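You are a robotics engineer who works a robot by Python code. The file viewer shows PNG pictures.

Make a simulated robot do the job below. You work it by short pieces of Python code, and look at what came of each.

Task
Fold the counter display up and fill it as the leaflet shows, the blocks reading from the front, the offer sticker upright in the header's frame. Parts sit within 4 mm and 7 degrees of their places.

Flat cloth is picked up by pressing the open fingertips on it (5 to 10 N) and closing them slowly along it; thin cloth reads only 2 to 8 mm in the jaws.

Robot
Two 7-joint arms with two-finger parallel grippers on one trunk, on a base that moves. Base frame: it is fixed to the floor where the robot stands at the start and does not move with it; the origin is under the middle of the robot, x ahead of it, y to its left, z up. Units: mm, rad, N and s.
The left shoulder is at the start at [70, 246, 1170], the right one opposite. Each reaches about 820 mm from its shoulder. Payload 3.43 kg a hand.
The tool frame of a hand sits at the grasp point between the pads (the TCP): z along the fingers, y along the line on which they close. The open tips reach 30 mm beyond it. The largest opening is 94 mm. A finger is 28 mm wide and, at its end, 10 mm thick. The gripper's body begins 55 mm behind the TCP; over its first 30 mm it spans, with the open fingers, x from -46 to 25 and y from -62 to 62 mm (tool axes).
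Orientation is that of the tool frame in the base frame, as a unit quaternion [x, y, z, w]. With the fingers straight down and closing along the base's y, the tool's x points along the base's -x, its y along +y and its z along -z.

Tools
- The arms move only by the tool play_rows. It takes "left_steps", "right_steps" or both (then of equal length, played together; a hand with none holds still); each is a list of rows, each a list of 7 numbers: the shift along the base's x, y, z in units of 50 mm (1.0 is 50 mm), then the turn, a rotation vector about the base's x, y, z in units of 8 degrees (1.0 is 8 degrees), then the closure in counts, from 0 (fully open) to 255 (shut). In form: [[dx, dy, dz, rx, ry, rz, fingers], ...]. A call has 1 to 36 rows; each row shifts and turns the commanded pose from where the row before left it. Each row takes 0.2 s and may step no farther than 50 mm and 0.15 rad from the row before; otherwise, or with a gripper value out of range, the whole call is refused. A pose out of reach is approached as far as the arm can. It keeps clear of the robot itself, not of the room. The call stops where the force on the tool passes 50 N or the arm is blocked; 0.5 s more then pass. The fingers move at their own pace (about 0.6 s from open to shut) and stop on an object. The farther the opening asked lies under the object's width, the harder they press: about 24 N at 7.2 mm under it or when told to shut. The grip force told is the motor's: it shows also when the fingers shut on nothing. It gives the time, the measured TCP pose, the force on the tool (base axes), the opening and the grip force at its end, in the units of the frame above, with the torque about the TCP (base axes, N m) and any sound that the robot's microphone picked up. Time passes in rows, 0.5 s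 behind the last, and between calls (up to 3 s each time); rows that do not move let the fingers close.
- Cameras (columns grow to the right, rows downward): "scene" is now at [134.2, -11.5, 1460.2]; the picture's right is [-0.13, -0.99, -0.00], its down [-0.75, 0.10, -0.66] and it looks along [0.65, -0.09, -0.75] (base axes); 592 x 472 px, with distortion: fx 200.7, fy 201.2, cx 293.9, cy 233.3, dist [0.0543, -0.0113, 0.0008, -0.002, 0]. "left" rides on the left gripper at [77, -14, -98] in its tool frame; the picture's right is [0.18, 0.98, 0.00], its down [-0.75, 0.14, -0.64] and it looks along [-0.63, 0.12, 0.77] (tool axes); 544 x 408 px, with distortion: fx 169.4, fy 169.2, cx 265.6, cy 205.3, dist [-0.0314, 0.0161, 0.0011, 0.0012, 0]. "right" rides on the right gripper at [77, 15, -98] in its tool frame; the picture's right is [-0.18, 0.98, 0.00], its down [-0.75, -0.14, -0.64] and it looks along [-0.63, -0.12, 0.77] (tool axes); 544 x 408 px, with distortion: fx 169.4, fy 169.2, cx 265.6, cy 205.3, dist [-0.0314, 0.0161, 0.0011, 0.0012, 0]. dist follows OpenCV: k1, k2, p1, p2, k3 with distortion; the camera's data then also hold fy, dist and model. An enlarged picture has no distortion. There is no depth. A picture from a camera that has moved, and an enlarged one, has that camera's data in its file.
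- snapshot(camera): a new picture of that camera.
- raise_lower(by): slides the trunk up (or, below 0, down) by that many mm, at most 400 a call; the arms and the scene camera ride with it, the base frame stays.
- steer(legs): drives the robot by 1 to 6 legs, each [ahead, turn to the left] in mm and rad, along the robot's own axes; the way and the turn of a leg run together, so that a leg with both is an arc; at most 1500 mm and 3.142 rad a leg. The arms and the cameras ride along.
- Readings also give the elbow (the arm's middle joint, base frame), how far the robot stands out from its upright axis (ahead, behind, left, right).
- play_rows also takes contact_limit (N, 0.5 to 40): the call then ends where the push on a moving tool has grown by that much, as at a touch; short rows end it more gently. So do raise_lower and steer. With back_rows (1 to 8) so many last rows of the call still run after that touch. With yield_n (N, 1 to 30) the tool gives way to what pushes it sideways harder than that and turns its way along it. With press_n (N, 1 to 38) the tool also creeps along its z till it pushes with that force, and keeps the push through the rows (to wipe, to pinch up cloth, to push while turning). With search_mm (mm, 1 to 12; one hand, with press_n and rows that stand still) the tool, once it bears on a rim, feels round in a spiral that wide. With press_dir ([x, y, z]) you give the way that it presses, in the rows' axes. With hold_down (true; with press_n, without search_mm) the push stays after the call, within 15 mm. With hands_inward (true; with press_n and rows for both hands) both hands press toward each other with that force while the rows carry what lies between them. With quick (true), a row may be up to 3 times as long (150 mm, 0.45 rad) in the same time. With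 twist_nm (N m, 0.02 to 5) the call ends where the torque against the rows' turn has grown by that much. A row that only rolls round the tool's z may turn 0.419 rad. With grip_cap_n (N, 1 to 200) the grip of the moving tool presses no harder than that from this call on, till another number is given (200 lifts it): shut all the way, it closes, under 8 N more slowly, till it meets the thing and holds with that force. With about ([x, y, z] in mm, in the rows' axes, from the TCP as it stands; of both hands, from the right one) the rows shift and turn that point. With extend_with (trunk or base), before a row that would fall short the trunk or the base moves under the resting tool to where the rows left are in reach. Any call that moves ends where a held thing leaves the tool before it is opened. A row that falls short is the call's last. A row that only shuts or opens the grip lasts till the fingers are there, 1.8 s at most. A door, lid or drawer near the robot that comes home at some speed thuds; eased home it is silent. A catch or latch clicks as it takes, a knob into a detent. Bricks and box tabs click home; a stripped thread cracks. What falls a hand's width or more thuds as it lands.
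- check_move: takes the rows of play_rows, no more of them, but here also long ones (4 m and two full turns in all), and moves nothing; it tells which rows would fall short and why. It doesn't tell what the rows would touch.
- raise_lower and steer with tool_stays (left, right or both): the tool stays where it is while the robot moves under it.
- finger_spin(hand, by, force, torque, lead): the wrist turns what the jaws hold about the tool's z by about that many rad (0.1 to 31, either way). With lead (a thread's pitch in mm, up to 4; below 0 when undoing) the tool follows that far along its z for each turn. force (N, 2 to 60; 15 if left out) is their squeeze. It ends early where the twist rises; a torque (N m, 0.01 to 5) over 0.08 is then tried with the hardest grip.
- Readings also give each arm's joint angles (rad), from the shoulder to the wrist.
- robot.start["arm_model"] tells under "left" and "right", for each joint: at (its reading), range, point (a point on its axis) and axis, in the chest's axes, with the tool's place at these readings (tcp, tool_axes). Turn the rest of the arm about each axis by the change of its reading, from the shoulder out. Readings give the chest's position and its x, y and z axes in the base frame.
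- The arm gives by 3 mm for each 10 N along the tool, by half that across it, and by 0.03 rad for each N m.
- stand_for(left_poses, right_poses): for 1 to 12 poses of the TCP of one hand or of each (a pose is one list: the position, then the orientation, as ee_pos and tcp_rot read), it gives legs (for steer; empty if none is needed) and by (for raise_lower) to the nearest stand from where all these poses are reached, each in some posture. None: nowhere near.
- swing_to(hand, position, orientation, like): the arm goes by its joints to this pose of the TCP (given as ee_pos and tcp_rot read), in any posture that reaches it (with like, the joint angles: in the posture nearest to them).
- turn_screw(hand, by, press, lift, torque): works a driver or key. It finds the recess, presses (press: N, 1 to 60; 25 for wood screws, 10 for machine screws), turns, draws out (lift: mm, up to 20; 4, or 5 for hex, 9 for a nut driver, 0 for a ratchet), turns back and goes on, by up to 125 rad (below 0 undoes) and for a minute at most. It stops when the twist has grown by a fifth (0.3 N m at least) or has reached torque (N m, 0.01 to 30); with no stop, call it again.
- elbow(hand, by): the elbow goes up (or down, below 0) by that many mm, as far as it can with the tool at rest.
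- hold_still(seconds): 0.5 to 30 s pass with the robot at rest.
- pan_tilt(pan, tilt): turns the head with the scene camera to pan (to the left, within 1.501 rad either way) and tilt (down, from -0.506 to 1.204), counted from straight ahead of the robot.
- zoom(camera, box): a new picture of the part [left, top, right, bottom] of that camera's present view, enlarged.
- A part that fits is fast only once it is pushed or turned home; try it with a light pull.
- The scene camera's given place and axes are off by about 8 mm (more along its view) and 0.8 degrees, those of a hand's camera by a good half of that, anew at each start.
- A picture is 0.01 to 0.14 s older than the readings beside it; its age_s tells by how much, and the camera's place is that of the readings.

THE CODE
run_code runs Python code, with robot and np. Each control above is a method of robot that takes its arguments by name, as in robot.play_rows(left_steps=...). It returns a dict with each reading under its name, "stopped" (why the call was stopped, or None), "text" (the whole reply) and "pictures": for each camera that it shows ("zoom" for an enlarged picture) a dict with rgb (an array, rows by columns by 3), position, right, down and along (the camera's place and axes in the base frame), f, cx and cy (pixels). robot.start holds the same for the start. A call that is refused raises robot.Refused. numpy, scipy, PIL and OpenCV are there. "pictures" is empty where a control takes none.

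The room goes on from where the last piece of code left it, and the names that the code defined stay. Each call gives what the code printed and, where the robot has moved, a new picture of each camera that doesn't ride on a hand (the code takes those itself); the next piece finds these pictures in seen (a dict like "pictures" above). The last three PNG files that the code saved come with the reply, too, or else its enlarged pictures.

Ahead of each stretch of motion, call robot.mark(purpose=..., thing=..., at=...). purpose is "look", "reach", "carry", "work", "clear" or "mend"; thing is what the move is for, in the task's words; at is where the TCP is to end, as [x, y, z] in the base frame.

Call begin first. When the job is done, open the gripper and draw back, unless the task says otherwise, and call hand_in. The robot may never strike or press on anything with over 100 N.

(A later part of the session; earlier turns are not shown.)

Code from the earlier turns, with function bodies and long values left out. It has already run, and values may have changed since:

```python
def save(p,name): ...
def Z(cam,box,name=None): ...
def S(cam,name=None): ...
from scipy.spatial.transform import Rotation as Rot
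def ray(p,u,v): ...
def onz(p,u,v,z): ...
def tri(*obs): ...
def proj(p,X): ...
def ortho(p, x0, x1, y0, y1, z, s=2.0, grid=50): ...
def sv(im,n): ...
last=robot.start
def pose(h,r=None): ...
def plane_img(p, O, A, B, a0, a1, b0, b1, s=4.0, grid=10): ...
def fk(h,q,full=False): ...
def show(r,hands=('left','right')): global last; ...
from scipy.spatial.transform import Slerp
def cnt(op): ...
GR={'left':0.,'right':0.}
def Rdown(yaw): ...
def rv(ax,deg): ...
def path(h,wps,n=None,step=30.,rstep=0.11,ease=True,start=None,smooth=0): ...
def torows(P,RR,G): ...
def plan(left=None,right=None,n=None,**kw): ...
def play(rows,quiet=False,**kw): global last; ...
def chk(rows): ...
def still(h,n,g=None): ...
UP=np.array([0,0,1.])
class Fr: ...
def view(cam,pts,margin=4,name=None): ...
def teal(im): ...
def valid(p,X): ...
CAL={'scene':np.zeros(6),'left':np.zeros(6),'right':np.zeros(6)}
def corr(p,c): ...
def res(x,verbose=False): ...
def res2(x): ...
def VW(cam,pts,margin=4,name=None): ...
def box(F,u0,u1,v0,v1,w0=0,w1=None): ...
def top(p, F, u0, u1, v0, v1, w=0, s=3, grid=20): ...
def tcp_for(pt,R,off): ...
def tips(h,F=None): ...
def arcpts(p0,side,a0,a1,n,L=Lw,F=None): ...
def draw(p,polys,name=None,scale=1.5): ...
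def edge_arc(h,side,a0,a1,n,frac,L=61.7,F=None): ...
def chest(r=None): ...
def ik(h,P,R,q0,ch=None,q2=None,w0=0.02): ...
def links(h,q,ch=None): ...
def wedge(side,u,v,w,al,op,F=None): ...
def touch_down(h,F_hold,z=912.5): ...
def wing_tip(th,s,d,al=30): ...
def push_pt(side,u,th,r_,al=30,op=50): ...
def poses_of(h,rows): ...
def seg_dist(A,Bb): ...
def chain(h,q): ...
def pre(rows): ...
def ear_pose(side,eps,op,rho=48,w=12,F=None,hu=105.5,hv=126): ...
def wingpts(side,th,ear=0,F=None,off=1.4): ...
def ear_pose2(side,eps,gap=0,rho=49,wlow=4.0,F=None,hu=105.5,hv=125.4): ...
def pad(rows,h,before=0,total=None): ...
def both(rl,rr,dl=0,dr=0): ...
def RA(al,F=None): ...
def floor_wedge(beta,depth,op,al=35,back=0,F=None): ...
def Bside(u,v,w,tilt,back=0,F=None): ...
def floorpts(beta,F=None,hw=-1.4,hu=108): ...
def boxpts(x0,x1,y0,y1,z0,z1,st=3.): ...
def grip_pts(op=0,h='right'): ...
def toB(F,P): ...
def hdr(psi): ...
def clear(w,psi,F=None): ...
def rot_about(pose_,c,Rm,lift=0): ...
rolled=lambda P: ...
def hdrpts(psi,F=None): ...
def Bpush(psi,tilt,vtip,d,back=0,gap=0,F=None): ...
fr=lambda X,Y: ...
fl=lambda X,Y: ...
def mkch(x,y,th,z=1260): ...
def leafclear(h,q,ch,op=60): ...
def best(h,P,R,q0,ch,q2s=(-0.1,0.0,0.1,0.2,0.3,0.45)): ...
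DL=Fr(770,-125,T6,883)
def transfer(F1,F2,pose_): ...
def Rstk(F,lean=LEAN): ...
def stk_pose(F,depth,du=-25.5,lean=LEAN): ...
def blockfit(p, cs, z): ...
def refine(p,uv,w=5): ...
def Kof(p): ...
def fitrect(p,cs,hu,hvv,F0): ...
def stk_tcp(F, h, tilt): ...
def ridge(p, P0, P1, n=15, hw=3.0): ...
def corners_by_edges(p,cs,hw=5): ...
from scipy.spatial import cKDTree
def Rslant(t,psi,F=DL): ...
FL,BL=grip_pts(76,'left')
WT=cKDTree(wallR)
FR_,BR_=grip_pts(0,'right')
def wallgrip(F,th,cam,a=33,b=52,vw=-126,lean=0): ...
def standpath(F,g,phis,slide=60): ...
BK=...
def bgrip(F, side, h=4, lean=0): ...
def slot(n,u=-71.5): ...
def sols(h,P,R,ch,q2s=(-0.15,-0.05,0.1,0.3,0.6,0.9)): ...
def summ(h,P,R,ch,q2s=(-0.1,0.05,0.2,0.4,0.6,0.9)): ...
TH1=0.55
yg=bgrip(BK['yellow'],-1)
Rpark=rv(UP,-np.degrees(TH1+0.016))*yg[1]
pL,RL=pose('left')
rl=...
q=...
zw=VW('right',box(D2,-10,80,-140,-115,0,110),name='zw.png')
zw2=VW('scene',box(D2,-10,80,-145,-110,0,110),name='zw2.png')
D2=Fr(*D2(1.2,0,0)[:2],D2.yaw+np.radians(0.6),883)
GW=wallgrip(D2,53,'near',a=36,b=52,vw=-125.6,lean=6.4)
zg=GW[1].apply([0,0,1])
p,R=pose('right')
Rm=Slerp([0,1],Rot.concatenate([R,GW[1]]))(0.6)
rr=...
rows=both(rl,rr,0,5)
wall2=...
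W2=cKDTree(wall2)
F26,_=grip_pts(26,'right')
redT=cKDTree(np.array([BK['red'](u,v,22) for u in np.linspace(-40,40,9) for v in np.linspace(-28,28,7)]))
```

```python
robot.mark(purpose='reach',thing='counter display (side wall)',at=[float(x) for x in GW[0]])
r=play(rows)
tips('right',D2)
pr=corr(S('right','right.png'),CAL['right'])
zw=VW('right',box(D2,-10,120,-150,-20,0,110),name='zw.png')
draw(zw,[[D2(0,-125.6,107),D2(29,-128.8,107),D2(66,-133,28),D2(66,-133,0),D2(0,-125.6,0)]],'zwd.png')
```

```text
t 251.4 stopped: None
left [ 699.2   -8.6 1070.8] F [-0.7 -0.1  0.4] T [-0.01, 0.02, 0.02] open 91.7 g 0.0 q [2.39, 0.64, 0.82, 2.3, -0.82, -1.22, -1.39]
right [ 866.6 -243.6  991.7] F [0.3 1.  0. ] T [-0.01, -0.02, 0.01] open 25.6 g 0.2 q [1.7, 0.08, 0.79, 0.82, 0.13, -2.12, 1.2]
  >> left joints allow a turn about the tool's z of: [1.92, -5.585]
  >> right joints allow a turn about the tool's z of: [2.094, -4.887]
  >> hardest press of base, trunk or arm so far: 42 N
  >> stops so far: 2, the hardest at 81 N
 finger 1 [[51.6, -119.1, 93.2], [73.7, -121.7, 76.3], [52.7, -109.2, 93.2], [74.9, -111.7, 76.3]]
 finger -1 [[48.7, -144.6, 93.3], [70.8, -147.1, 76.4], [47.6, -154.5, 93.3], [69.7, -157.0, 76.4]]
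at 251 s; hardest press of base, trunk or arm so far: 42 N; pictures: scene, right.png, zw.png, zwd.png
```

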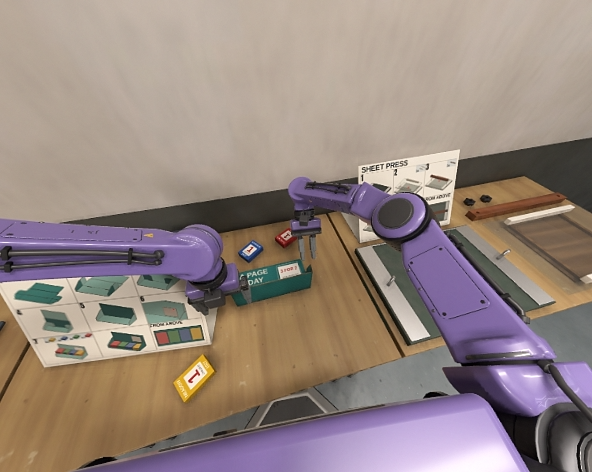

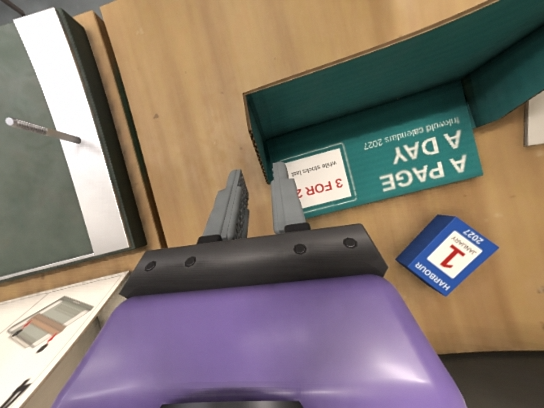

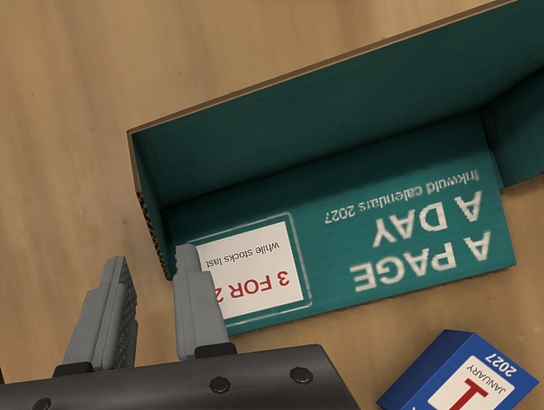

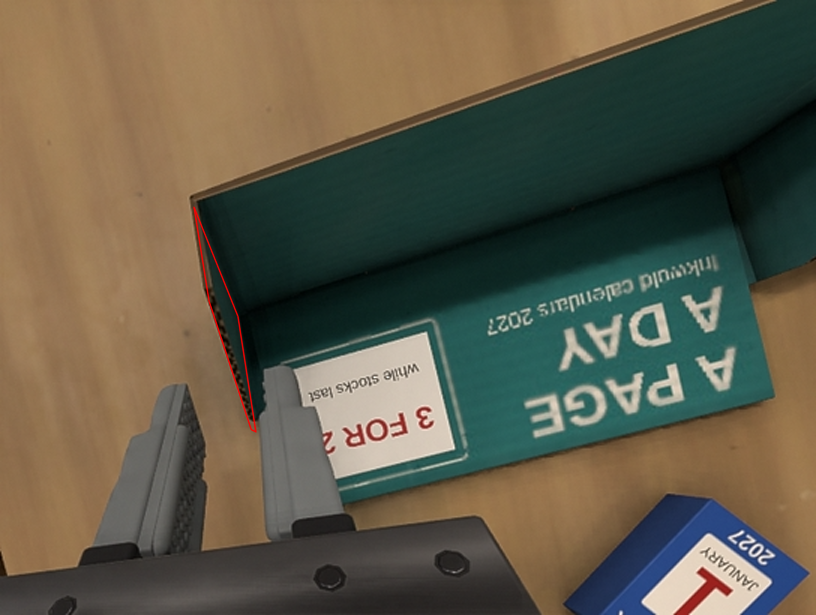

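```python
rows=plan(right=[(GW[0],GW[1],cnt(26))],n=4)
r=play(rows,contact_limit=4)
r=play(still('right',2,255),grip_cap_n=200); tips('right',D2)
zw=VW('right',box(D2,-10,120,-150,20,0,110),name='zw.png')
def standposes(phis,slide=60):
    out=[]
    for ph in phis:
        s=np.clip((ph-45)/45,0,1); s=s*s*(3-2*s); lam=6.4+(-1.5-6.4)*s
        g=wallgrip(D2,53,'near',a=36,b=52,vw=-125.6,lean=lam)
        s2=np.clip((ph-35)/55,0,1); s2=s2*s2*(3-2*s2)
        P,R=rot_about(g,D2(0,0,0),rv(D2.V,-ph)); out.append((P+slide*s2*D2.U+(0.8*np.sin(np.radians(2*ph))+1.5*s)*UP,R))
    return out
w=np.r_[0.35,0.7,np.ones(15),0.7,0.35]; phis=np.r_[0,np.cumsum(w)]/w.sum()*90
PS=standposes(phis); p,R=pose('right'); print(p-PS[0][0],np.degrees((R*PS[0][1].inv()).as_rotvec()))
rows={'right_steps':torows(np.array([a for a,b in PS]),Rot.concatenate([b for a,b in PS]),[255]*len(PS))}
pre(rows); print(PS[-1][0])
q=np.array(last['right_joint angles'])
for p_,R_ in poses_of('right',rows):
    q,e=ik('right',p_,R_,q); print(p_.round(0),q.round(2),'zmin body %.0f'%(p_+R_.apply(BR_))[:,2].min(),links('right',q)[3].round(0))
```

```text
t 253.7 stopped: None
left [ 699.2   -8.6 1070.7] F [ 0.1  0.1 -1. ] T [0.0, 0.0, 0.01] open 91.7 g 0.1 q [2.39, 0.64, 0.82, 2.3, -0.82, -1.22, -1.39]
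right [ 839.9 -242.8  958.6] F [0.4 0.5 0.7] T [-0.03, 0.0, -0.01] open 25.6 g 0.1 q [1.7, 0.13, 0.77, 0.99, 0.02, -1.92, 1.14]
  >> right joints allow a turn about the tool's z of: [2.269, -4.887]
  >> hardest press of base, trunk or arm so far: 42 N
  >> stops so far: 2, the hardest at 81 N
t 254.5 stopped: None
left [ 699.1   -8.6 1070.8] F [ 0.4 -0.6 -0.6] T [-0.03, 0.0, 0.02] open 91.7 g 0.0 q [2.39, 0.64, 0.82, 2.3, -0.82, -1.22, -1.39]
right [ 839.7 -242.6  958.7] F [-0.5 -0.4  0.7] T [0.06, -0.01, 0.07] open 2.2 g 24.4 q [1.7, 0.13, 0.77, 0.99, 0.02, -1.92, 1.14]
  >> right joints allow a turn about the tool's z of: [2.269, -4.887]
  >> hardest press of base, trunk or arm so far: 42 N
  >> stops so far: 2, the hardest at 81 N
 finger 1 [[23.7, -126.9, 60.0], [46.0, -129.3, 43.3], [24.8, -116.9, 60.0], [47.1, -119.4, 43.3]]
 finger -1 [[23.5, -129.0, 60.0], [45.8, -131.5, 43.3], [22.4, -139.0, 60.0], [44.7, -141.5, 43.3]]
[-1.16  0.39 -0.26] [-0.07 -0.28  0.15]
right qend [ 1.84  0.4   0.59  2.3  -2.5  -1.55  2.8 ] q2min 0.16 err 0.0 elbow [ 677. -472. 1302.]
min arm-arm axis distance 256 rows 19
CHECK: every row is in reach
[ 770.78 -243.36  938.54]
[ 837. -243.  960.] [ 1.73  0.16  0.77  1.06 -0.04 -1.85  1.12] zmin body 979 [ 697. -401. 1278.]
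[ 832. -243.  964.] [ 1.79  0.2   0.77  1.18 -0.13 -1.73  1.11] zmin body 986 [ 694. -414. 1293.]
[ 825. -244.  968.] [ 1.86  0.26  0.77  1.34 -0.25 -1.57  1.1 ] zmin body 996 [ 687. -431. 1312.]
[ 817. -245.  971.] [ 1.92  0.31  0.76  1.48 -0.37 -1.42  1.1 ] zmin body 1005 [ 680. -446. 1329.]
[ 809. -246.  974.] [ 1.98  0.36  0.75  1.61 -0.49 -1.29  1.13] zmin body 1012 [ 671. -458. 1344.]
[ 800. -247.  975.] [ 2.04  0.39  0.72  1.73 -0.62 -1.15  1.16] zmin body 1019 [ 663. -468. 1357.]
[ 792. -248.  976.] [ 2.1   0.41  0.69  1.85 -0.76 -1.02  1.22] zmin body 1024 [ 654. -474. 1371.]
[ 784. -249.  976.] [ 2.16  0.42  0.65  1.96 -0.91 -0.9   1.3 ] zmin body 1028 [ 646. -477. 1384.]
[ 778. -250.  976.] [ 2.22  0.41  0.6   2.05 -1.09 -0.78  1.41] zmin body 1024 [ 640. -475. 1396.]
[ 775. -250.  974.] [ 2.26  0.39  0.56  2.12 -1.3  -0.68  1.57] zmin body 1019 [ 635. -469. 1407.]
[ 773. -249.  972.] [ 2.26  0.38  0.55  2.18 -1.56 -0.66  1.8 ] zmin body 1014 [ 635. -469. 1408.]
[ 773. -249.  970.] [ 2.23  0.41  0.57  2.22 -1.8  -0.73  2.01] zmin body 1008 [ 638. -476. 1399.]
[ 774. -247.  966.] [ 2.18  0.43  0.59  2.26 -1.99 -0.84  2.19] zmin body 997 [ 642. -481. 1386.]
[ 775. -246.  962.] [ 2.13  0.44  0.6   2.28 -2.14 -0.96  2.34] zmin body 981 [ 649. -483. 1373.]
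[ 775. -245.  957.] [ 2.07  0.44  0.61  2.3  -2.25 -1.09  2.47] zmin body 964 [ 656. -482. 1359.]
[ 775. -243.  952.] [ 2.    0.42  0.6   2.31 -2.35 -1.23  2.58] zmin body 946 [ 664. -479. 1343.]
[ 774. -243.  945.] [ 1.93  0.41  0.6   2.31 -2.43 -1.38  2.69] zmin body 928 [ 671. -475. 1325.]
[ 771. -243.  941.] [ 1.87  0.4   0.59  2.3  -2.47 -1.49  2.77] zmin body 915 [ 676. -473. 1310.]
[ 770. -243.  938.] [ 1.84  0.4   0.59  2.3  -2.5  -1.55  2.8 ] zmin body 908 [ 677. -472. 1302.]
at 255 s; hardest press of base, trunk or arm so far: 42 N; pictures: scene, zw.png
```

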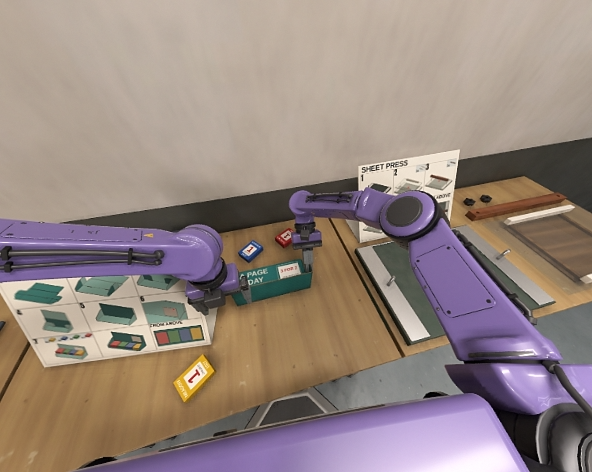

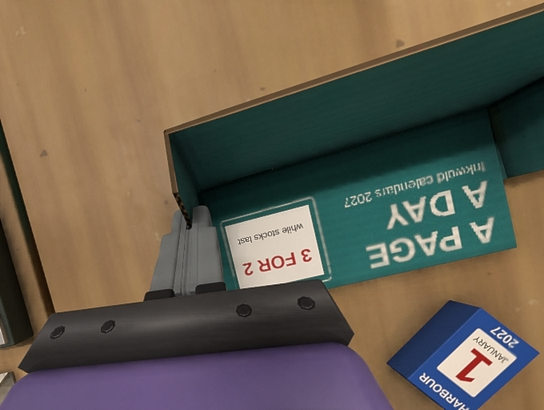

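```python
robot.mark(purpose='work',thing='counter display (stand it up)',at=[float(x) for x in PS[-1][0]])
r=play(rows)
DS=Fr(*D2(60,0,0)[:2],D2.yaw,883)
zs=VW('scene',box(DS,-110,10,-135,135,0,125),name='zs.png')
pr=corr(S('right','right.png'),CAL['right'])
```

```text
t 259.7 stopped: None
left [ 699.2   -8.6 1070.8] F [ 0.3 -1.   0.2] T [0.0, -0.04, 0.0] open 91.7 g 0.0 q [2.39, 0.64, 0.82, 2.3, -0.82, -1.22, -1.39]
right [ 771.5 -242.4  940. ] F [-0.2 -0.4  0.5] T [0.08, 0.09, 0.0] open 2.2 g 23.9 q [1.85, 0.39, 0.58, 2.3, -2.5, -1.54, 2.8]
  >> right joints allow a turn about the tool's z of: [1.222, -1.92]
  >> hardest press of base, trunk or arm so far: 42 N
  >> stops so far: 2, the hardest at 81 N
at 260 s; hardest press of base, trunk or arm so far: 42 N; pictures: scene, zs.png, right.png
```

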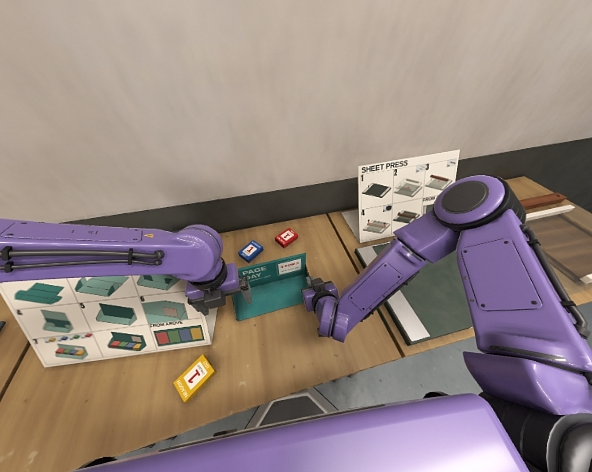

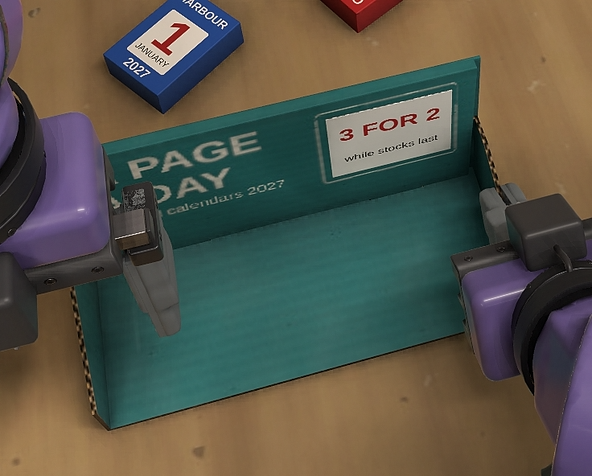

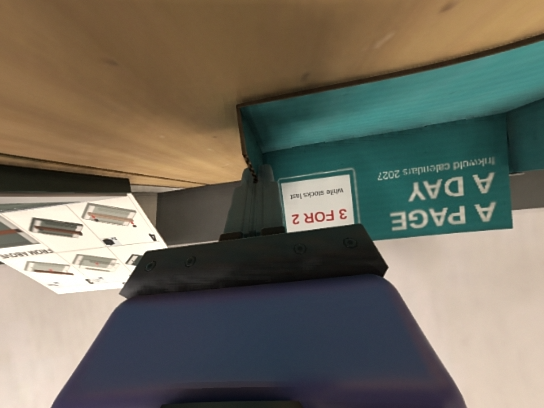

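```python
r=play({'right_steps':[[0,0,-1.5/50,0,0,0,255]]*4},contact_limit=2.5)
zw=VW('right',box(DS,-110,-100,-140,-60,-5,35),name='zw.png')
zw3=VW('right',box(DS,-110,0,60,140,-5,70),name='zw3.png')
sv(plane_img(zw,DS(-107,0,0),-DS.V,UP,60,140,-15,40,s=10,grid=10),'zwp.png')
```

```text
t 260.8 stopped: stopped in row 3 (right hand): the force on the tool changed by as much as was asked; the commanded pose now lies on the row's line, as far along as the tool got
left [ 699.3   -8.5 1070.8] F [ 0.4 -0.2 -0.3] T [0.0, 0.01, 0.0] open 91.7 g 0.1 q [2.39, 0.64, 0.82, 2.3, -0.82, -1.23, -1.39]
right [ 770.  -242.2  938.3] F [-0.4 -0.2  0.5] T [0.1, 0.03, 0.01] open 2.2 g 24.2 q [1.85, 0.39, 0.58, 2.3, -2.5, -1.54, 2.8]
  >> right joints allow a turn about the tool's z of: [1.222, -1.745]
  >> hardest press of base, trunk or arm so far: 42 N
  >> stops so far: 2, the hardest at 81 N
  >> stopped in row 3 (right hand): the force on the tool changed by as much as was asked; the commanded pose now lies on the row's line, as far along as the tool got
at 261 s; hardest press of base, trunk or arm so far: 42 N; pictures: scene, zw.png, zw3.png, zwp.png
```

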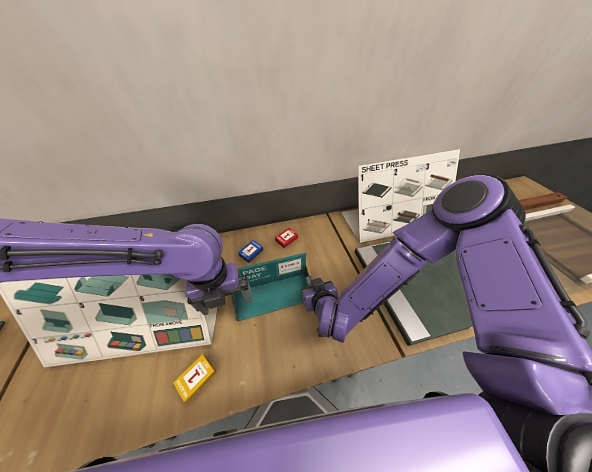

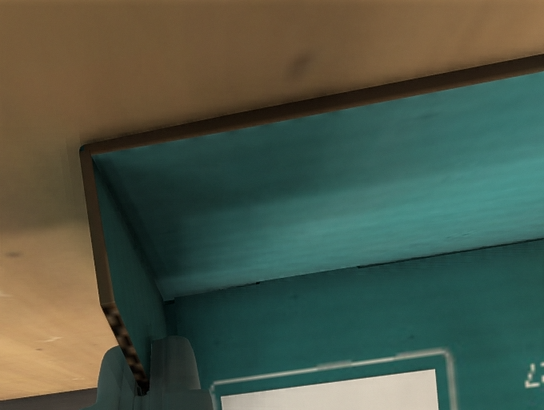

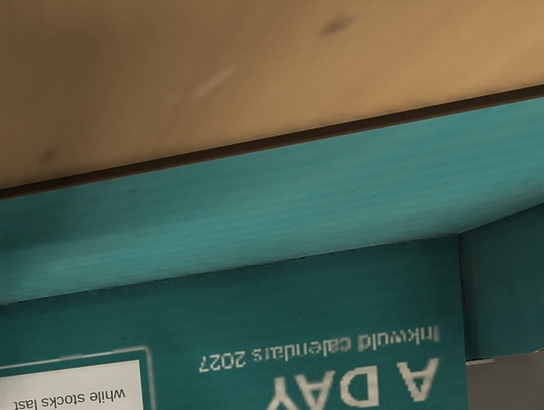

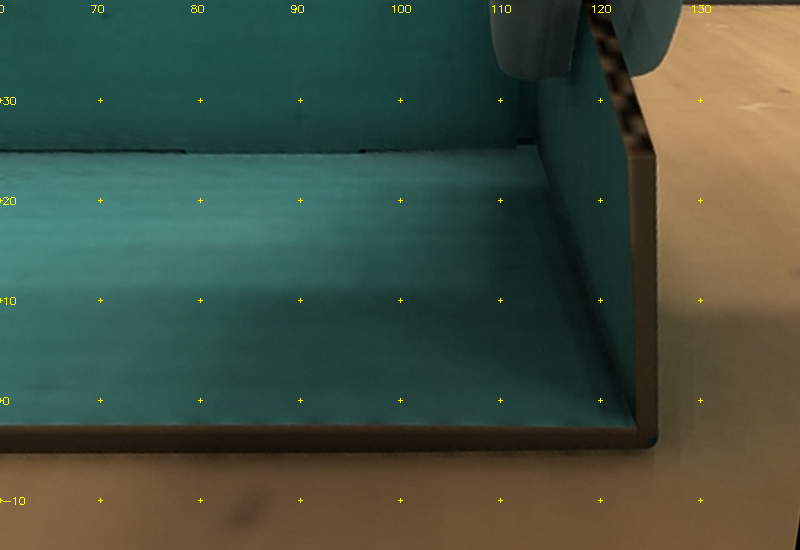

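```python
p,R=pose('right'); t=rot_about((p,R),DS(-50,-124.5,-2),rv(DS.U,-2.2))
r=play(plan(right=[(t[0]-0.3*UP,t[1],255)],n=2),quiet=True); print(r['right_wrist_torque'],r['right_wrist_force'])
robot.mark(purpose='clear',thing='counter display',at=[float(x) for x in t[0]])
r=play(still('right',2,cnt(22)))
zw=VW('right',box(DS,-110,-100,-140,-60,-5,35))
sv(plane_img(zw,DS(-107,0,0),-DS.V,UP,60,140,-15,40,s=10,grid=10),'zwp.png')
zw3=VW('right',box(DS,-110,0,110,140,-5,70),name='zw3.png')
```

```text
[0.34, 0.08, -0.08] [0.8, -1.1, 1.0]
t 262.4 stopped: None
left [ 699.2   -8.6 1070.8] F [-0.2  0.  -0.5] T [-0.01, -0.01, 0.0] open 91.7 g 0.1 q [2.39, 0.64, 0.82, 2.3, -0.82, -1.23, -1.39]
right [ 769.4 -239.9  937.1] F [-0.7 -0.1 -0.7] T [0.03, -0.01, 0.02] open 22.1 g 0.1 q [1.84, 0.37, 0.6, 2.29, -2.45, -1.57, 2.79]
  >> right joints allow a turn about the tool's z of: [1.222, -1.92]
  >> hardest press of base, trunk or arm so far: 42 N
  >> stops so far: 2, the hardest at 81 N
at 262 s; hardest press of base, trunk or arm so far: 42 N; pictures: scene, zwp.png, zw3.png
```

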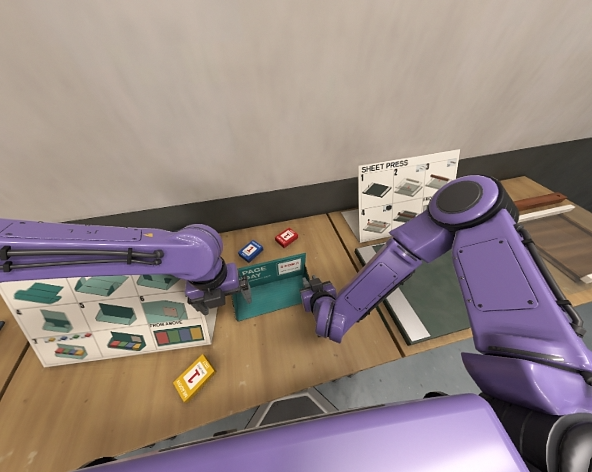

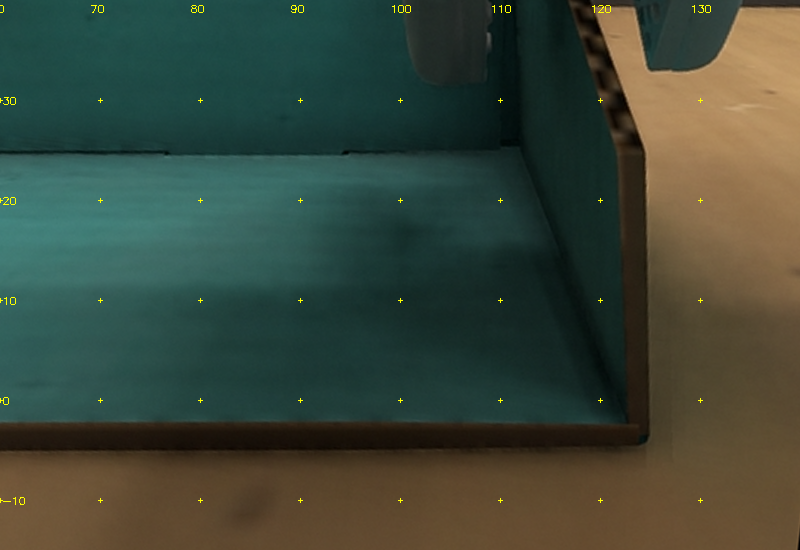

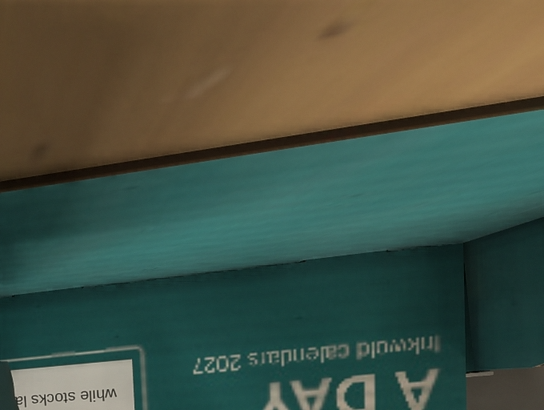

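```python
def dispcloud(F):
    P=[F(-b,s*125.5,a) for s in(1,-1) for b in np.arange(0,108,3) for a in np.arange(0,(67 if b<28 else 67-(b-28)*38/79)+1,3)]
    P+=[F(u,v,w) for u in(-7.5,2.8) for v in np.arange(-124,125,3) for w in np.arange(0,123,3)]
    return cKDTree(np.array(P))
DT=dispcloud(DS)
AX=np.array([341.8,-125.3,0]); dth=TH1+0.016
def unturn(ps_,d): return rot_about(ps_,AX,rv(UP,-np.degrees(d)))
bg=bgrip(BK['blue'],-1); park=unturn((np.r_[bg[0][:2],1075],bg[1]),dth); print(park[0])
p,R=pose('right'); zt=R.apply([0,0,1]); SL=Slerp([0,1],Rot.concatenate([R,park[1]]))
rr=plan(right=[(p-12*zt+32*UP,R,cnt(22)),(p-10*zt+[10,-50,100],SL(0.3),cnt(60)),(park[0],park[1],cnt(93))],step=30,rstep=0.13,smooth=1)
pre(rr); q=np.array(last['right_joint angles'])
for (p_,R_),w in zip(poses_of('right',rr),rr['right_steps']):
    q,e=ik('right',p_,R_,q); G=p_+R_.apply(np.vstack(grip_pts(94*(1-w[6]/255),'right'))); print(p_.round(0),q.round(2),'disp %.0f zmin %.0f'%(DT.query(G)[0].min(),G[:,2].min()),links('right',q)[3].round(0))
ch1=mkch(342,-125,TH1,1259); qq=q.copy()
for tag,ps_ in(('blue pick',bg),('up',(bg[0]+[0,0,160],bg[1])),('over',(bgrip(slot('blue'),-1)[0]+[0,0,160],bgrip(slot('blue'),-1)[1])),('blue place',bgrip(slot('blue'),-1)),('up',(bgrip(slot('blue'),-1)[0]+[0,0,160],bgrip(slot('blue'),-1)[1]))):
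    P0,R0=(lambda a:(ch1[1]@a[0]+ch1[0],Rot.from_matrix(ch1[1]@a[1])))(fk('right',qq))
    for s in np.linspace(0,1,9)[1:]: qq,e=ik('right',P0+(ps_[0]-P0)*s,Slerp([0,1],Rot.concatenate([R0,ps_[1]]))(s),qq,ch1)
    print(tag,qq.round(2),'e %.1f'%e)
```

```text
[ 914.51 -394.39 1075.  ]
right qend [ 2.14  0.63  0.75  1.45 -0.62 -1.44  0.76] q2min 0.38 err 0.0 elbow [ 625. -530. 1366.]
min arm-arm axis distance 264 rows 13
CHECK: every row is in reach
[ 766. -240.  949.] [ 1.87  0.38  0.61  2.32 -2.42 -1.58  2.78] disp 7 zmin 918 [ 677. -468. 1311.]
[ 763. -243.  967.] [ 1.93  0.41  0.62  2.37 -2.39 -1.57  2.76] disp 12 zmin 936 [ 671. -475. 1325.]
[ 763. -252.  989.] [ 2.05  0.47  0.62  2.43 -2.34 -1.45  2.65] disp 26 zmin 958 [ 654. -492. 1353.]
[ 766. -267. 1011.] [ 2.2   0.56  0.6   2.47 -2.25 -1.26  2.46] disp 44 zmin 978 [ 627. -515. 1381.]
[ 772. -283. 1031.] [ 2.34  0.63  0.57  2.46 -2.11 -1.09  2.22] disp 44 zmin 996 [ 598. -534. 1402.]
[ 785. -298. 1044.] [ 2.43  0.68  0.53  2.41 -1.92 -0.95  1.94] disp 43 zmin 1009 [ 578. -545. 1413.]
[ 804. -314. 1050.] [ 2.46  0.71  0.53  2.3  -1.67 -0.89  1.64] disp 44 zmin 1016 [ 570. -553. 1413.]
[ 826. -330. 1055.] [ 2.43  0.74  0.56  2.17 -1.41 -0.92  1.36] disp 53 zmin 1021 [ 572. -559. 1404.]
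[ 847. -346. 1060.] [ 2.37  0.75  0.61  2.02 -1.18 -1.01  1.14] disp 67 zmin 1026 [ 579. -561. 1394.]
[ 869. -361. 1065.] [ 2.3   0.74  0.67  1.86 -0.98 -1.13  0.98] disp 83 zmin 1032 [ 590. -557. 1385.]
[ 889. -376. 1069.] [ 2.23  0.7   0.71  1.69 -0.8  -1.27  0.86] disp 99 zmin 1038 [ 605. -547. 1377.]
[ 905. -387. 1073.] [ 2.17  0.66  0.74  1.54 -0.68 -1.38  0.79] disp 112 zmin 1042 [ 617. -537. 1371.]
[ 915. -394. 1075.] [ 2.14  0.63  0.75  1.45 -0.62 -1.44  0.76] disp 122 zmin 1045 [ 625. -530. 1366.]
blue pick [ 1.79  0.55  0.72  1.32 -0.84 -1.1   0.65] e 0.0
up [ 2.13  0.63  0.75  1.45 -0.63 -1.42  0.75] e 0.0
over [ 2.48  1.22  0.66  2.42 -0.93 -1.61  0.4 ] e 0.0
blue place [ 1.98  1.05  0.6   2.28 -1.52 -1.15  0.4 ] e 0.0
up [ 2.47  1.22  0.67  2.42 -0.93 -1.61  0.4 ] e 0.0
at 262 s; hardest press of base, trunk or arm so far: 42 N; pictures: scene
```

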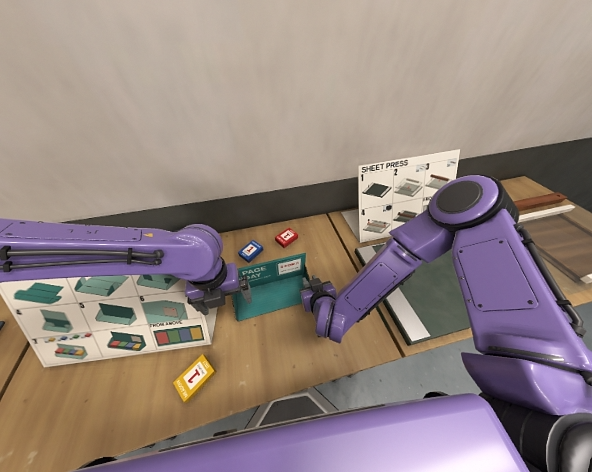

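```python
robot.mark(purpose='reach',thing='blue block',at=[float(x) for x in bg[0]])
r=play(rr)
zs=VW('scene',box(DS,-110,10,-135,135,0,125),name='zs.png')
zq=VW('scene',[np.array(a,float) for a in([1000,50,880],[1200,50,880],[1000,-400,880],[1200,-400,1000])],name='zq.png')
pl=corr(S('left','left.png'),CAL['left'])
```

```text
t 265.7 stopped: None
left [ 699.    -8.8 1070.8] F [-0.1  0.   1.3] T [-0.03, -0.02, -0.03] open 91.7 g 0.0 q [2.38, 0.63, 0.82, 2.3, -0.84, -1.21, -1.38]
right [ 914.8 -393.8 1076.3] F [-0.5 -0.3  0.4] T [0.03, 0.0, 0.03] open 91.0 g 0.0 q [2.2, 0.56, 0.62, 1.45, -0.54, -1.34, 0.66]
  >> right joints allow a turn about the tool's z of: [3.142, -4.014]
  >> hardest press of base, trunk or arm so far: 42 N
  >> stops so far: 2, the hardest at 81 N
at 266 s; hardest press of base, trunk or arm so far: 42 N; pictures: scene, zs.png, zq.png, left.png
```

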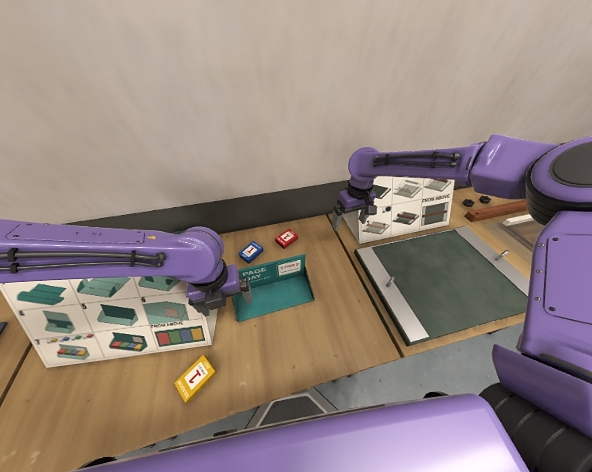

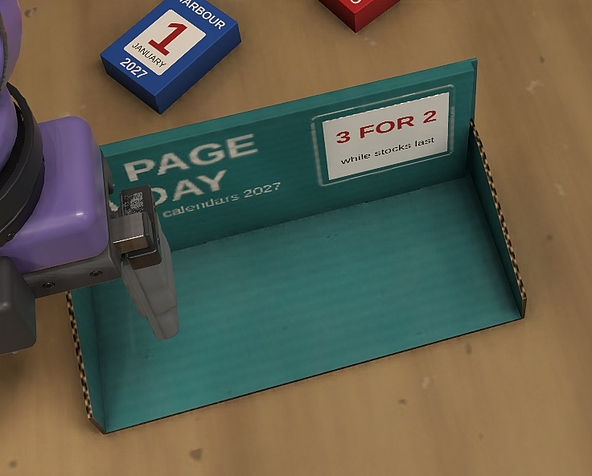

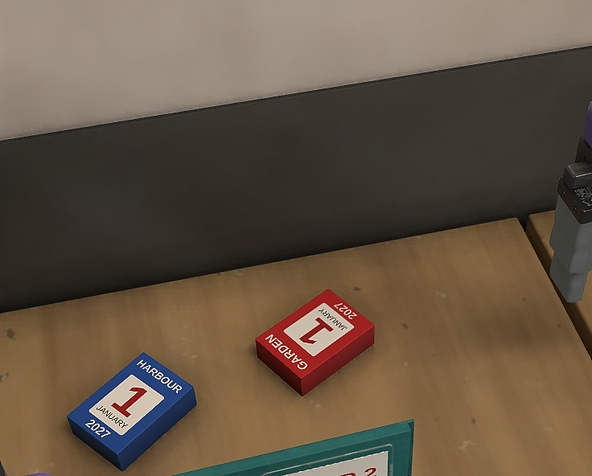

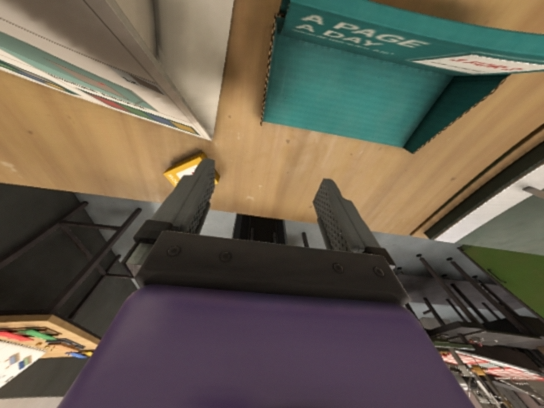

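```python
print(onz(zq,0,313,880.2),onz(zq,517,217,880.2))
pr=corr(S('right','right.png'),CAL['right'])
zl=VW('left',box(DS,-110,5,115,140,-3,70),name='zl.png')
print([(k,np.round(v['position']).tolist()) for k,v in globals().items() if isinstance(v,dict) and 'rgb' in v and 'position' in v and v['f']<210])
```

```text
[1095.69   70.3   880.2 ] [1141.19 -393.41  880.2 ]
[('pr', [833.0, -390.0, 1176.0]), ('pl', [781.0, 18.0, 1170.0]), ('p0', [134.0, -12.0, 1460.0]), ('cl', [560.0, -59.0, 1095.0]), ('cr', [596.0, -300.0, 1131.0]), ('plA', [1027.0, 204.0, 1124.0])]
at 266 s; hardest press of base, trunk or arm so far: 42 N; pictures: right.png, zl.png
```

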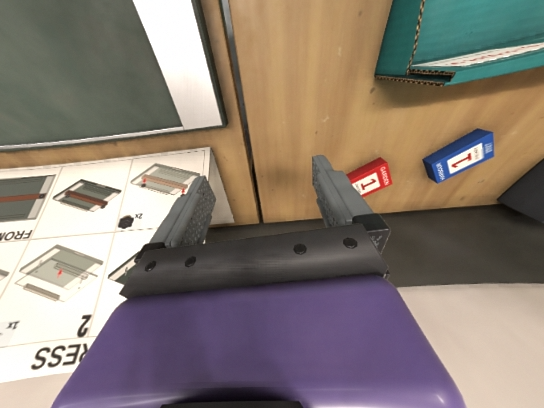

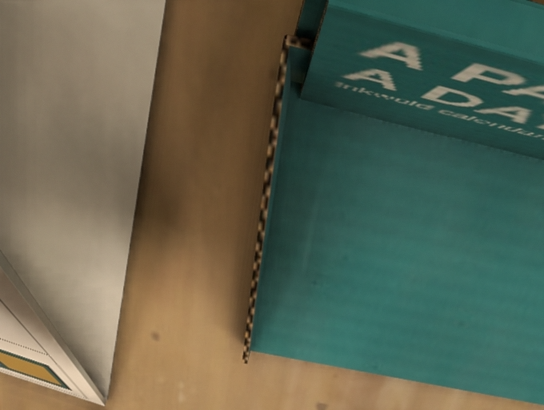

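```python
o1,d1=ray(zq,0,140); _,d2=ray(zq,591,46); n1=np.cross(d1,d2)
for uv in((420,286),(470,284),(530,283)):
    o,d=ray(pr,*uv); t=((o1-o)@n1)/(d@n1); print('band top',(o+t*d).round(0))
print('left cam: floor corner',DS.inv(onz(zl,252,351,883)).round(1),'hdr corner',DS.inv(onz(zl,300,97,883)).round(1),'wall rear top',DS.inv(onz(zl,286,37,949)).round(1),'wall front top',DS.inv(onz(zl,246,362,911)).round(1))
sv(top(zs,DS,-125,10,-140,140,0,s=4,grid=10),'zs_top.png')
zl2=VW('left',box(DS,-110,5,-135,135,-3,30)); sv(top(zl2,DS,-125,10,-140,140,0,s=4,grid=10),'zl_top.png')
```

```text
band top [1127. -125. 1049.]
band top [1120.  -48. 1049.]
band top [1114.   36. 1047.]
left cam: floor corner [-104.5  122.3    0. ] hdr corner [ -4.1 118.9   0. ] wall rear top [  0.2 129.7  66. ] wall front top [-103.5  125.6   28. ]
at 266 s; hardest press of base, trunk or arm so far: 42 N; pictures: zs_top.png, zl_top.png
```

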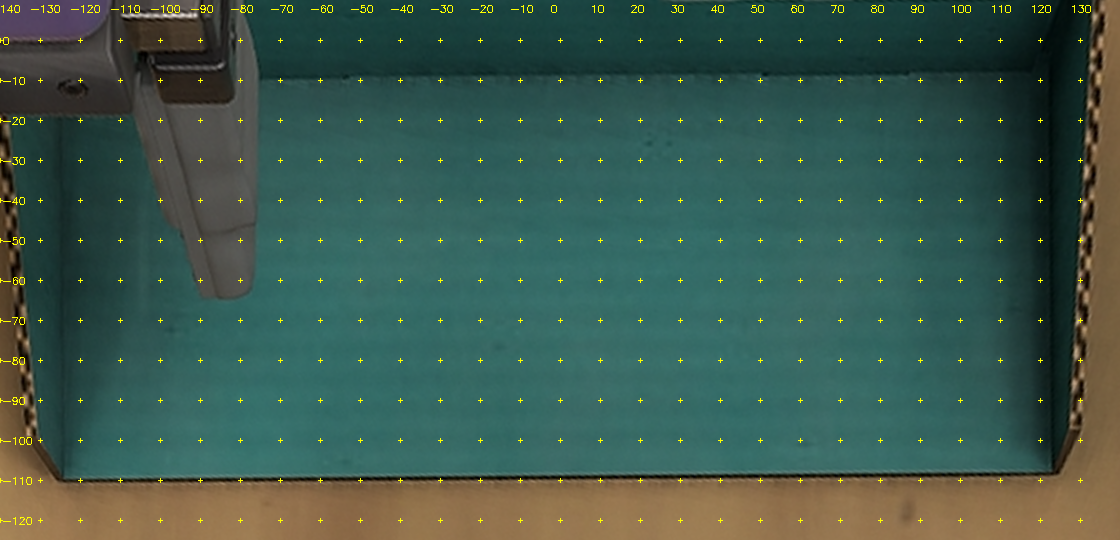

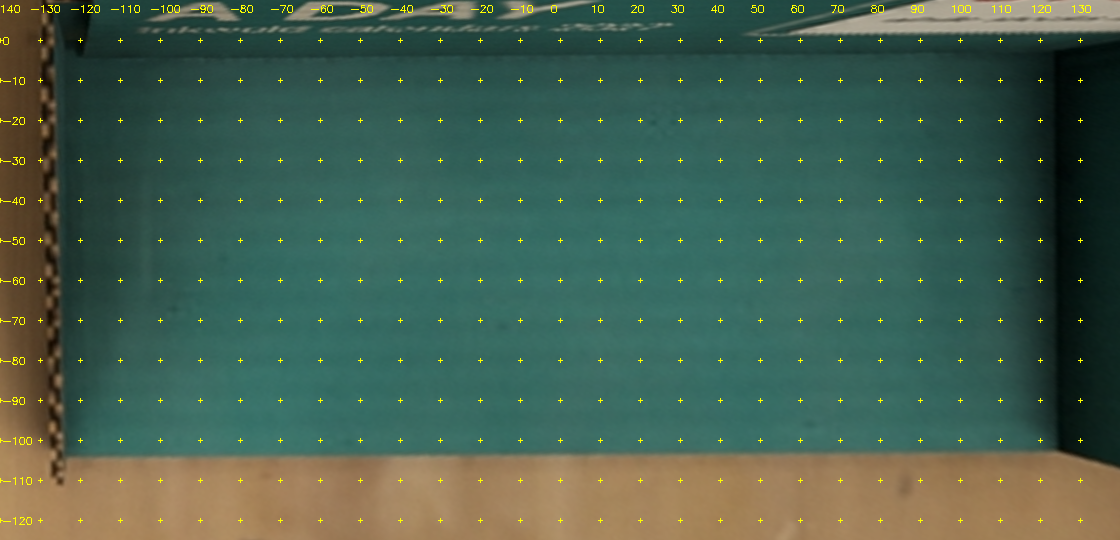

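```python
RW=rv(DS.U,3.0)*Rdown(DS.yaw-np.pi); zt=RW.apply([0,0,1]); print(zt)
PW=tcp_for(DS(-38,120,33),RW,[0,0,30])
rl=plan(left=[(PW-62*zt+[-10,-5,0],RW,cnt(36)),(PW-35*zt,RW,cnt(36)),(PW,RW,cnt(36))],step=22,smooth=1)
pre(rl); q=np.array(last['left_joint angles'])
for (p_,R_),w in zip(poses_of('left',rl),rl['left_steps']):
    op=94*(1-w[6]/255); q,e=ik('left',p_,R_,q); G=p_+R_.apply(np.vstack(grip_pts(op,'left'))); print(p_.round(0),q.round(2),leafclear('left',q,chest(),op),'disp %.0f'%DT.query(G)[0].min(),round(op))
```

```text
[-0.01  0.05 -1.  ]
left qend [ 2.    0.45  0.73  1.92 -1.09 -1.07 -1.5 ] q2min 0.45 err 0.0 elbow [ 671.  226. 1349.]
min arm-arm axis distance 400 rows 10
CHECK: every row is in reach
[ 706.   -9. 1065.] [ 2.35  0.62  0.81  2.28 -0.86 -1.2  -1.39] (122, 29) disp 99 88
[ 716.   -8. 1056.] [ 2.32  0.6   0.8   2.24 -0.88 -1.2  -1.4 ] (110, 28) disp 86 79
[ 730.   -8. 1044.] [ 2.28  0.57  0.79  2.18 -0.9  -1.19 -1.42] (96, 26) disp 70 68
[ 745.   -7. 1031.] [ 2.23  0.54  0.79  2.12 -0.92 -1.18 -1.44] (81, 21) disp 54 57
[ 759.   -7. 1018.] [ 2.18  0.51  0.78  2.06 -0.93 -1.18 -1.46] (66, 14) disp 39 45
[ 771.   -5. 1003.] [ 2.14  0.49  0.77  2.01 -0.96 -1.16 -1.48] (52, 15) disp 27 36
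[778.  -2. 986.] [ 2.09  0.48  0.76  1.97 -0.99 -1.14 -1.5 ] (37, 14) disp 12 36
[781.   1. 969.] [ 2.05  0.47  0.74  1.95 -1.03 -1.11 -1.5 ] (26, 13) disp 11 36
[782.   2. 955.] [ 2.02  0.46  0.73  1.93 -1.07 -1.08 -1.5 ] (19, 13) disp 7 36
[781.   2. 946.] [ 2.    0.45  0.73  1.92 -1.09 -1.07 -1.5 ] (16, 13) disp 6 36
at 266 s; hardest press of base, trunk or arm so far: 42 N; pictures: scene
```

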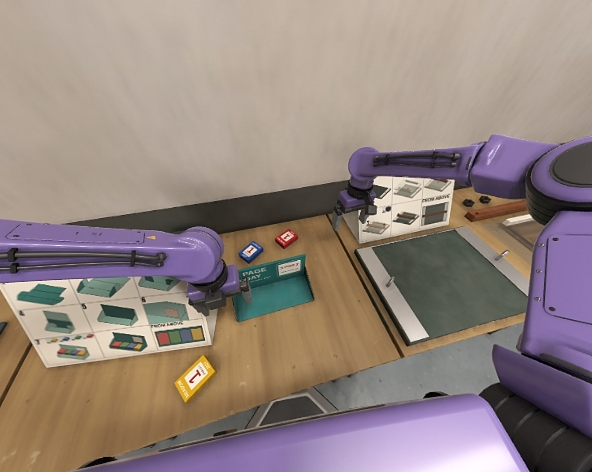

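```python
PW=tcp_for(DS(-38,104,33),RW,[0,0,30]); g=cnt(68)
rl=plan(left=[(PW-62*zt+[-10,-3,0],RW,g),(PW-35*zt,RW,g),(PW,RW,g)],step=22,smooth=1)
q=np.array(last['left_joint angles']); out=[]
for (p_,R_),w in zip(poses_of('left',rl),rl['left_steps']):
    op=94*(1-w[6]/255); q,e=ik('left',p_,R_,q); G=p_+R_.apply(np.vstack(grip_pts(op,'left'))); out.append((*leafclear('left',q,chest(),op),round(DT.query(G)[0].min())))
print(out); assert np.min(out,0)[0]>24 and np.min(out,0)[1]>20 and np.min(out,0)[2]>4
robot.mark(purpose='work',thing='counter display (square the left side wall)',at=[float(x) for x in PW-24*DS.V])
r=play(rl); tips('left',DS)
zl=VW('left',box(DS,-110,5,60,150,-3,70),name='zl.png')
```

```text
[(123, 30, 99), (112, 30, 86), (99, 25, 70), (86, 25, 54), (73, 26, 40), (61, 29, 27), (46, 30, 14), (35, 29, 11), (27, 29, 7), (23, 29, 6)]
Traceback (most recent call last):
  File "code152", line 7, in <module>
    print(out); assert np.min(out,0)[0]>24 and np.min(out,0)[1]>20 and np.min(out,0)[2]>4
                       ^^^^^^^^^^^^^^^^^^^^^^^^^^^^^^^^^^^^^^^^^^^^^^^^^^^^^^^^^^^^^^^^^^
AssertionError
at 266 s; hardest press of base, trunk or arm so far: 42 N; pictures: none, as the robot has not moved
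```

```python
robot.mark(purpose='work',thing='counter display (square the left side wall)',at=[float(x) for x in PW-24*DS.V])
r=play(rl); tips('left',DS)
zl=VW('left',box(DS,-110,5,60,150,-3,70),name='zl.png')
```

```text
t 268.2 stopped: None
left [785.3 -13.6 945.1] F [-0.4  0.3  0.2] T [0.01, -0.01, -0.02] open 68.1 g 0.2 q [2.0, 0.4, 0.73, 1.89, -1.06, -1.05, -1.5]
right [ 914.9 -393.8 1076.1] F [ 0.3 -0.9 -1.1] T [0.0, -0.04, -0.01] open 91.0 g 0.0 q [2.2, 0.56, 0.62, 1.45, -0.54, -1.34, 0.67]
  >> left joints allow a turn about the tool's z of: [1.571, -4.014]
  >> hardest press of base, trunk or arm so far: 42 N
  >> stops so far: 2, the hardest at 81 N
 finger 1 [[-22.1, 69.9, 30.5], [-50.1, 70.0, 30.5], [-22.1, 59.9, 30.0], [-50.1, 60.1, 30.0]]
 finger -1 [[-21.7, 137.9, 33.8], [-49.7, 138.1, 33.8], [-21.7, 147.9, 34.3], [-49.7, 148.0, 34.2]]
at 268 s; hardest press of base, trunk or arm so far: 42 N; pictures: scene, zl.png
```

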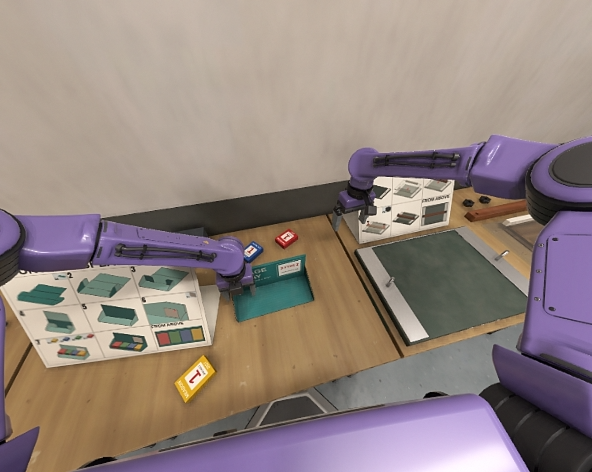

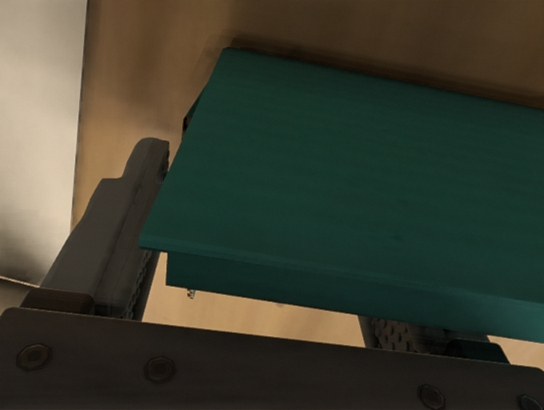

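```python
d=-DS.V/50
rows={'left_steps':[[*(d*s).tolist(),0,0,0,g] for s,g in((2,cnt(52)),(4,cnt(36)),(5,cnt(20)),(5,cnt(6)),(3,255),(1,255),(0,255))]}
r=play(rows)
zs=VW('scene',box(DS,-110,10,-175,110,0,125),name='zs.png')
```

```text
t 269.8 stopped: None
left [787.5 -32.  947.3] F [-0.5  0.8  3.2] T [-0.22, -0.1, 0.01] open 2.5 g 24.0 q [1.97, 0.36, 0.77, 1.86, -1.05, -1.07, -1.47]
right [ 914.5 -393.5 1076.4] F [-0.3 -0.2  0.1] T [0.01, 0.01, 0.04] open 91.0 g 0.1 q [2.2, 0.56, 0.62, 1.45, -0.54, -1.34, 0.67]
  >> left joints allow a turn about the tool's z of: [1.745, -3.84]
  >> hardest press of base, trunk or arm so far: 42 N
  >> stops so far: 2, the hardest at 81 N
at 270 s; hardest press of base, trunk or arm so far: 42 N; pictures: scene, zs.png
```

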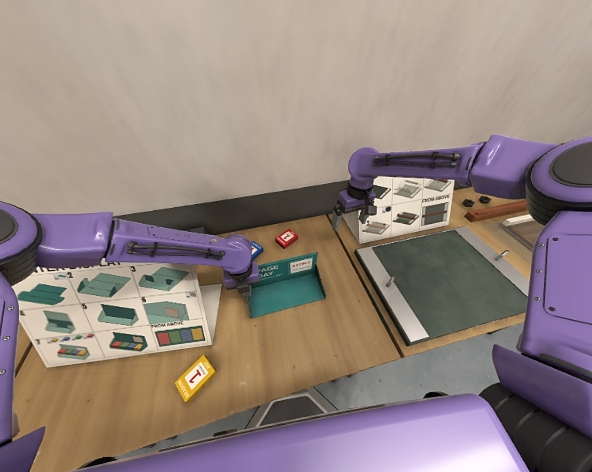

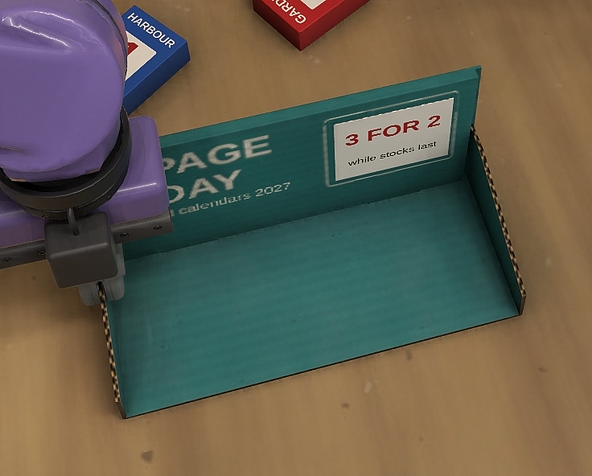

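```python
DS=Fr(*DS(0,-40,0)[:2],DS.yaw,883); DT=dispcloud(DS)
p,R=pose('left'); yg=bgrip(BK['yellow'],-1); parkL=unturn((np.r_[yg[0][:2],1030],yg[1]),dth); print(parkL[0])
g=cnt(24)
rl=plan(left=[(p+[-8,0,36],R,g),(p+[-50,-10,70],R,cnt(50)),(parkL[0],parkL[1],cnt(93))],step=28,smooth=1)
rl['left_steps']=[[0,0,0,0,0,0,g],[0,0,0,0,0,0,g]]+rl['left_steps']
for w in rl['left_steps']: w[6]=min(w[6],g)
pre(rl)
robot.mark(purpose='clear',thing='counter display',at=[float(x) for x in parkL[0]])
r=play(rl)
zs=VW('scene',box(DS,-110,10,-135,135,0,125),name='zs.png')
zl=VW('left',box(DS,-110,5,100,150,-3,70),name='zl.png')
pl=corr(S('left','left.png'),CAL['left'])
```

```text
[ 668.49  -66.69 1030.  ]
left qend [ 2.26  0.37  0.88  2.27 -0.97 -1.05 -1.17] q2min 0.36 err 0.0 elbow [ 641.  201. 1420.]
min arm-arm axis distance 366 rows 10
CHECK: every row is in reach
t 272.5 stopped: None
left [ 667.7  -68.  1029.6] F [-0.4  0.  -1. ] T [0.03, 0.02, -0.02] open 92.6 g 0.1 q [2.27, 0.35, 0.87, 2.28, -0.96, -1.03, -1.16]
right [ 914.7 -393.8 1076.2] F [-0.5 -0.2  0.5] T [-0.01, 0.02, -0.02] open 91.0 g 0.1 q [2.2, 0.56, 0.62, 1.45, -0.54, -1.34, 0.67]
  >> left joints allow a turn about the tool's z of: [2.094, -3.84]
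  >> hardest press of base, trunk or arm so far: 42 N
  >> stops so far: 2, the hardest at 81 N
at 273 s; hardest press of base, trunk or arm so far: 42 N; pictures: scene, zs.png, zl.png, left.png
```

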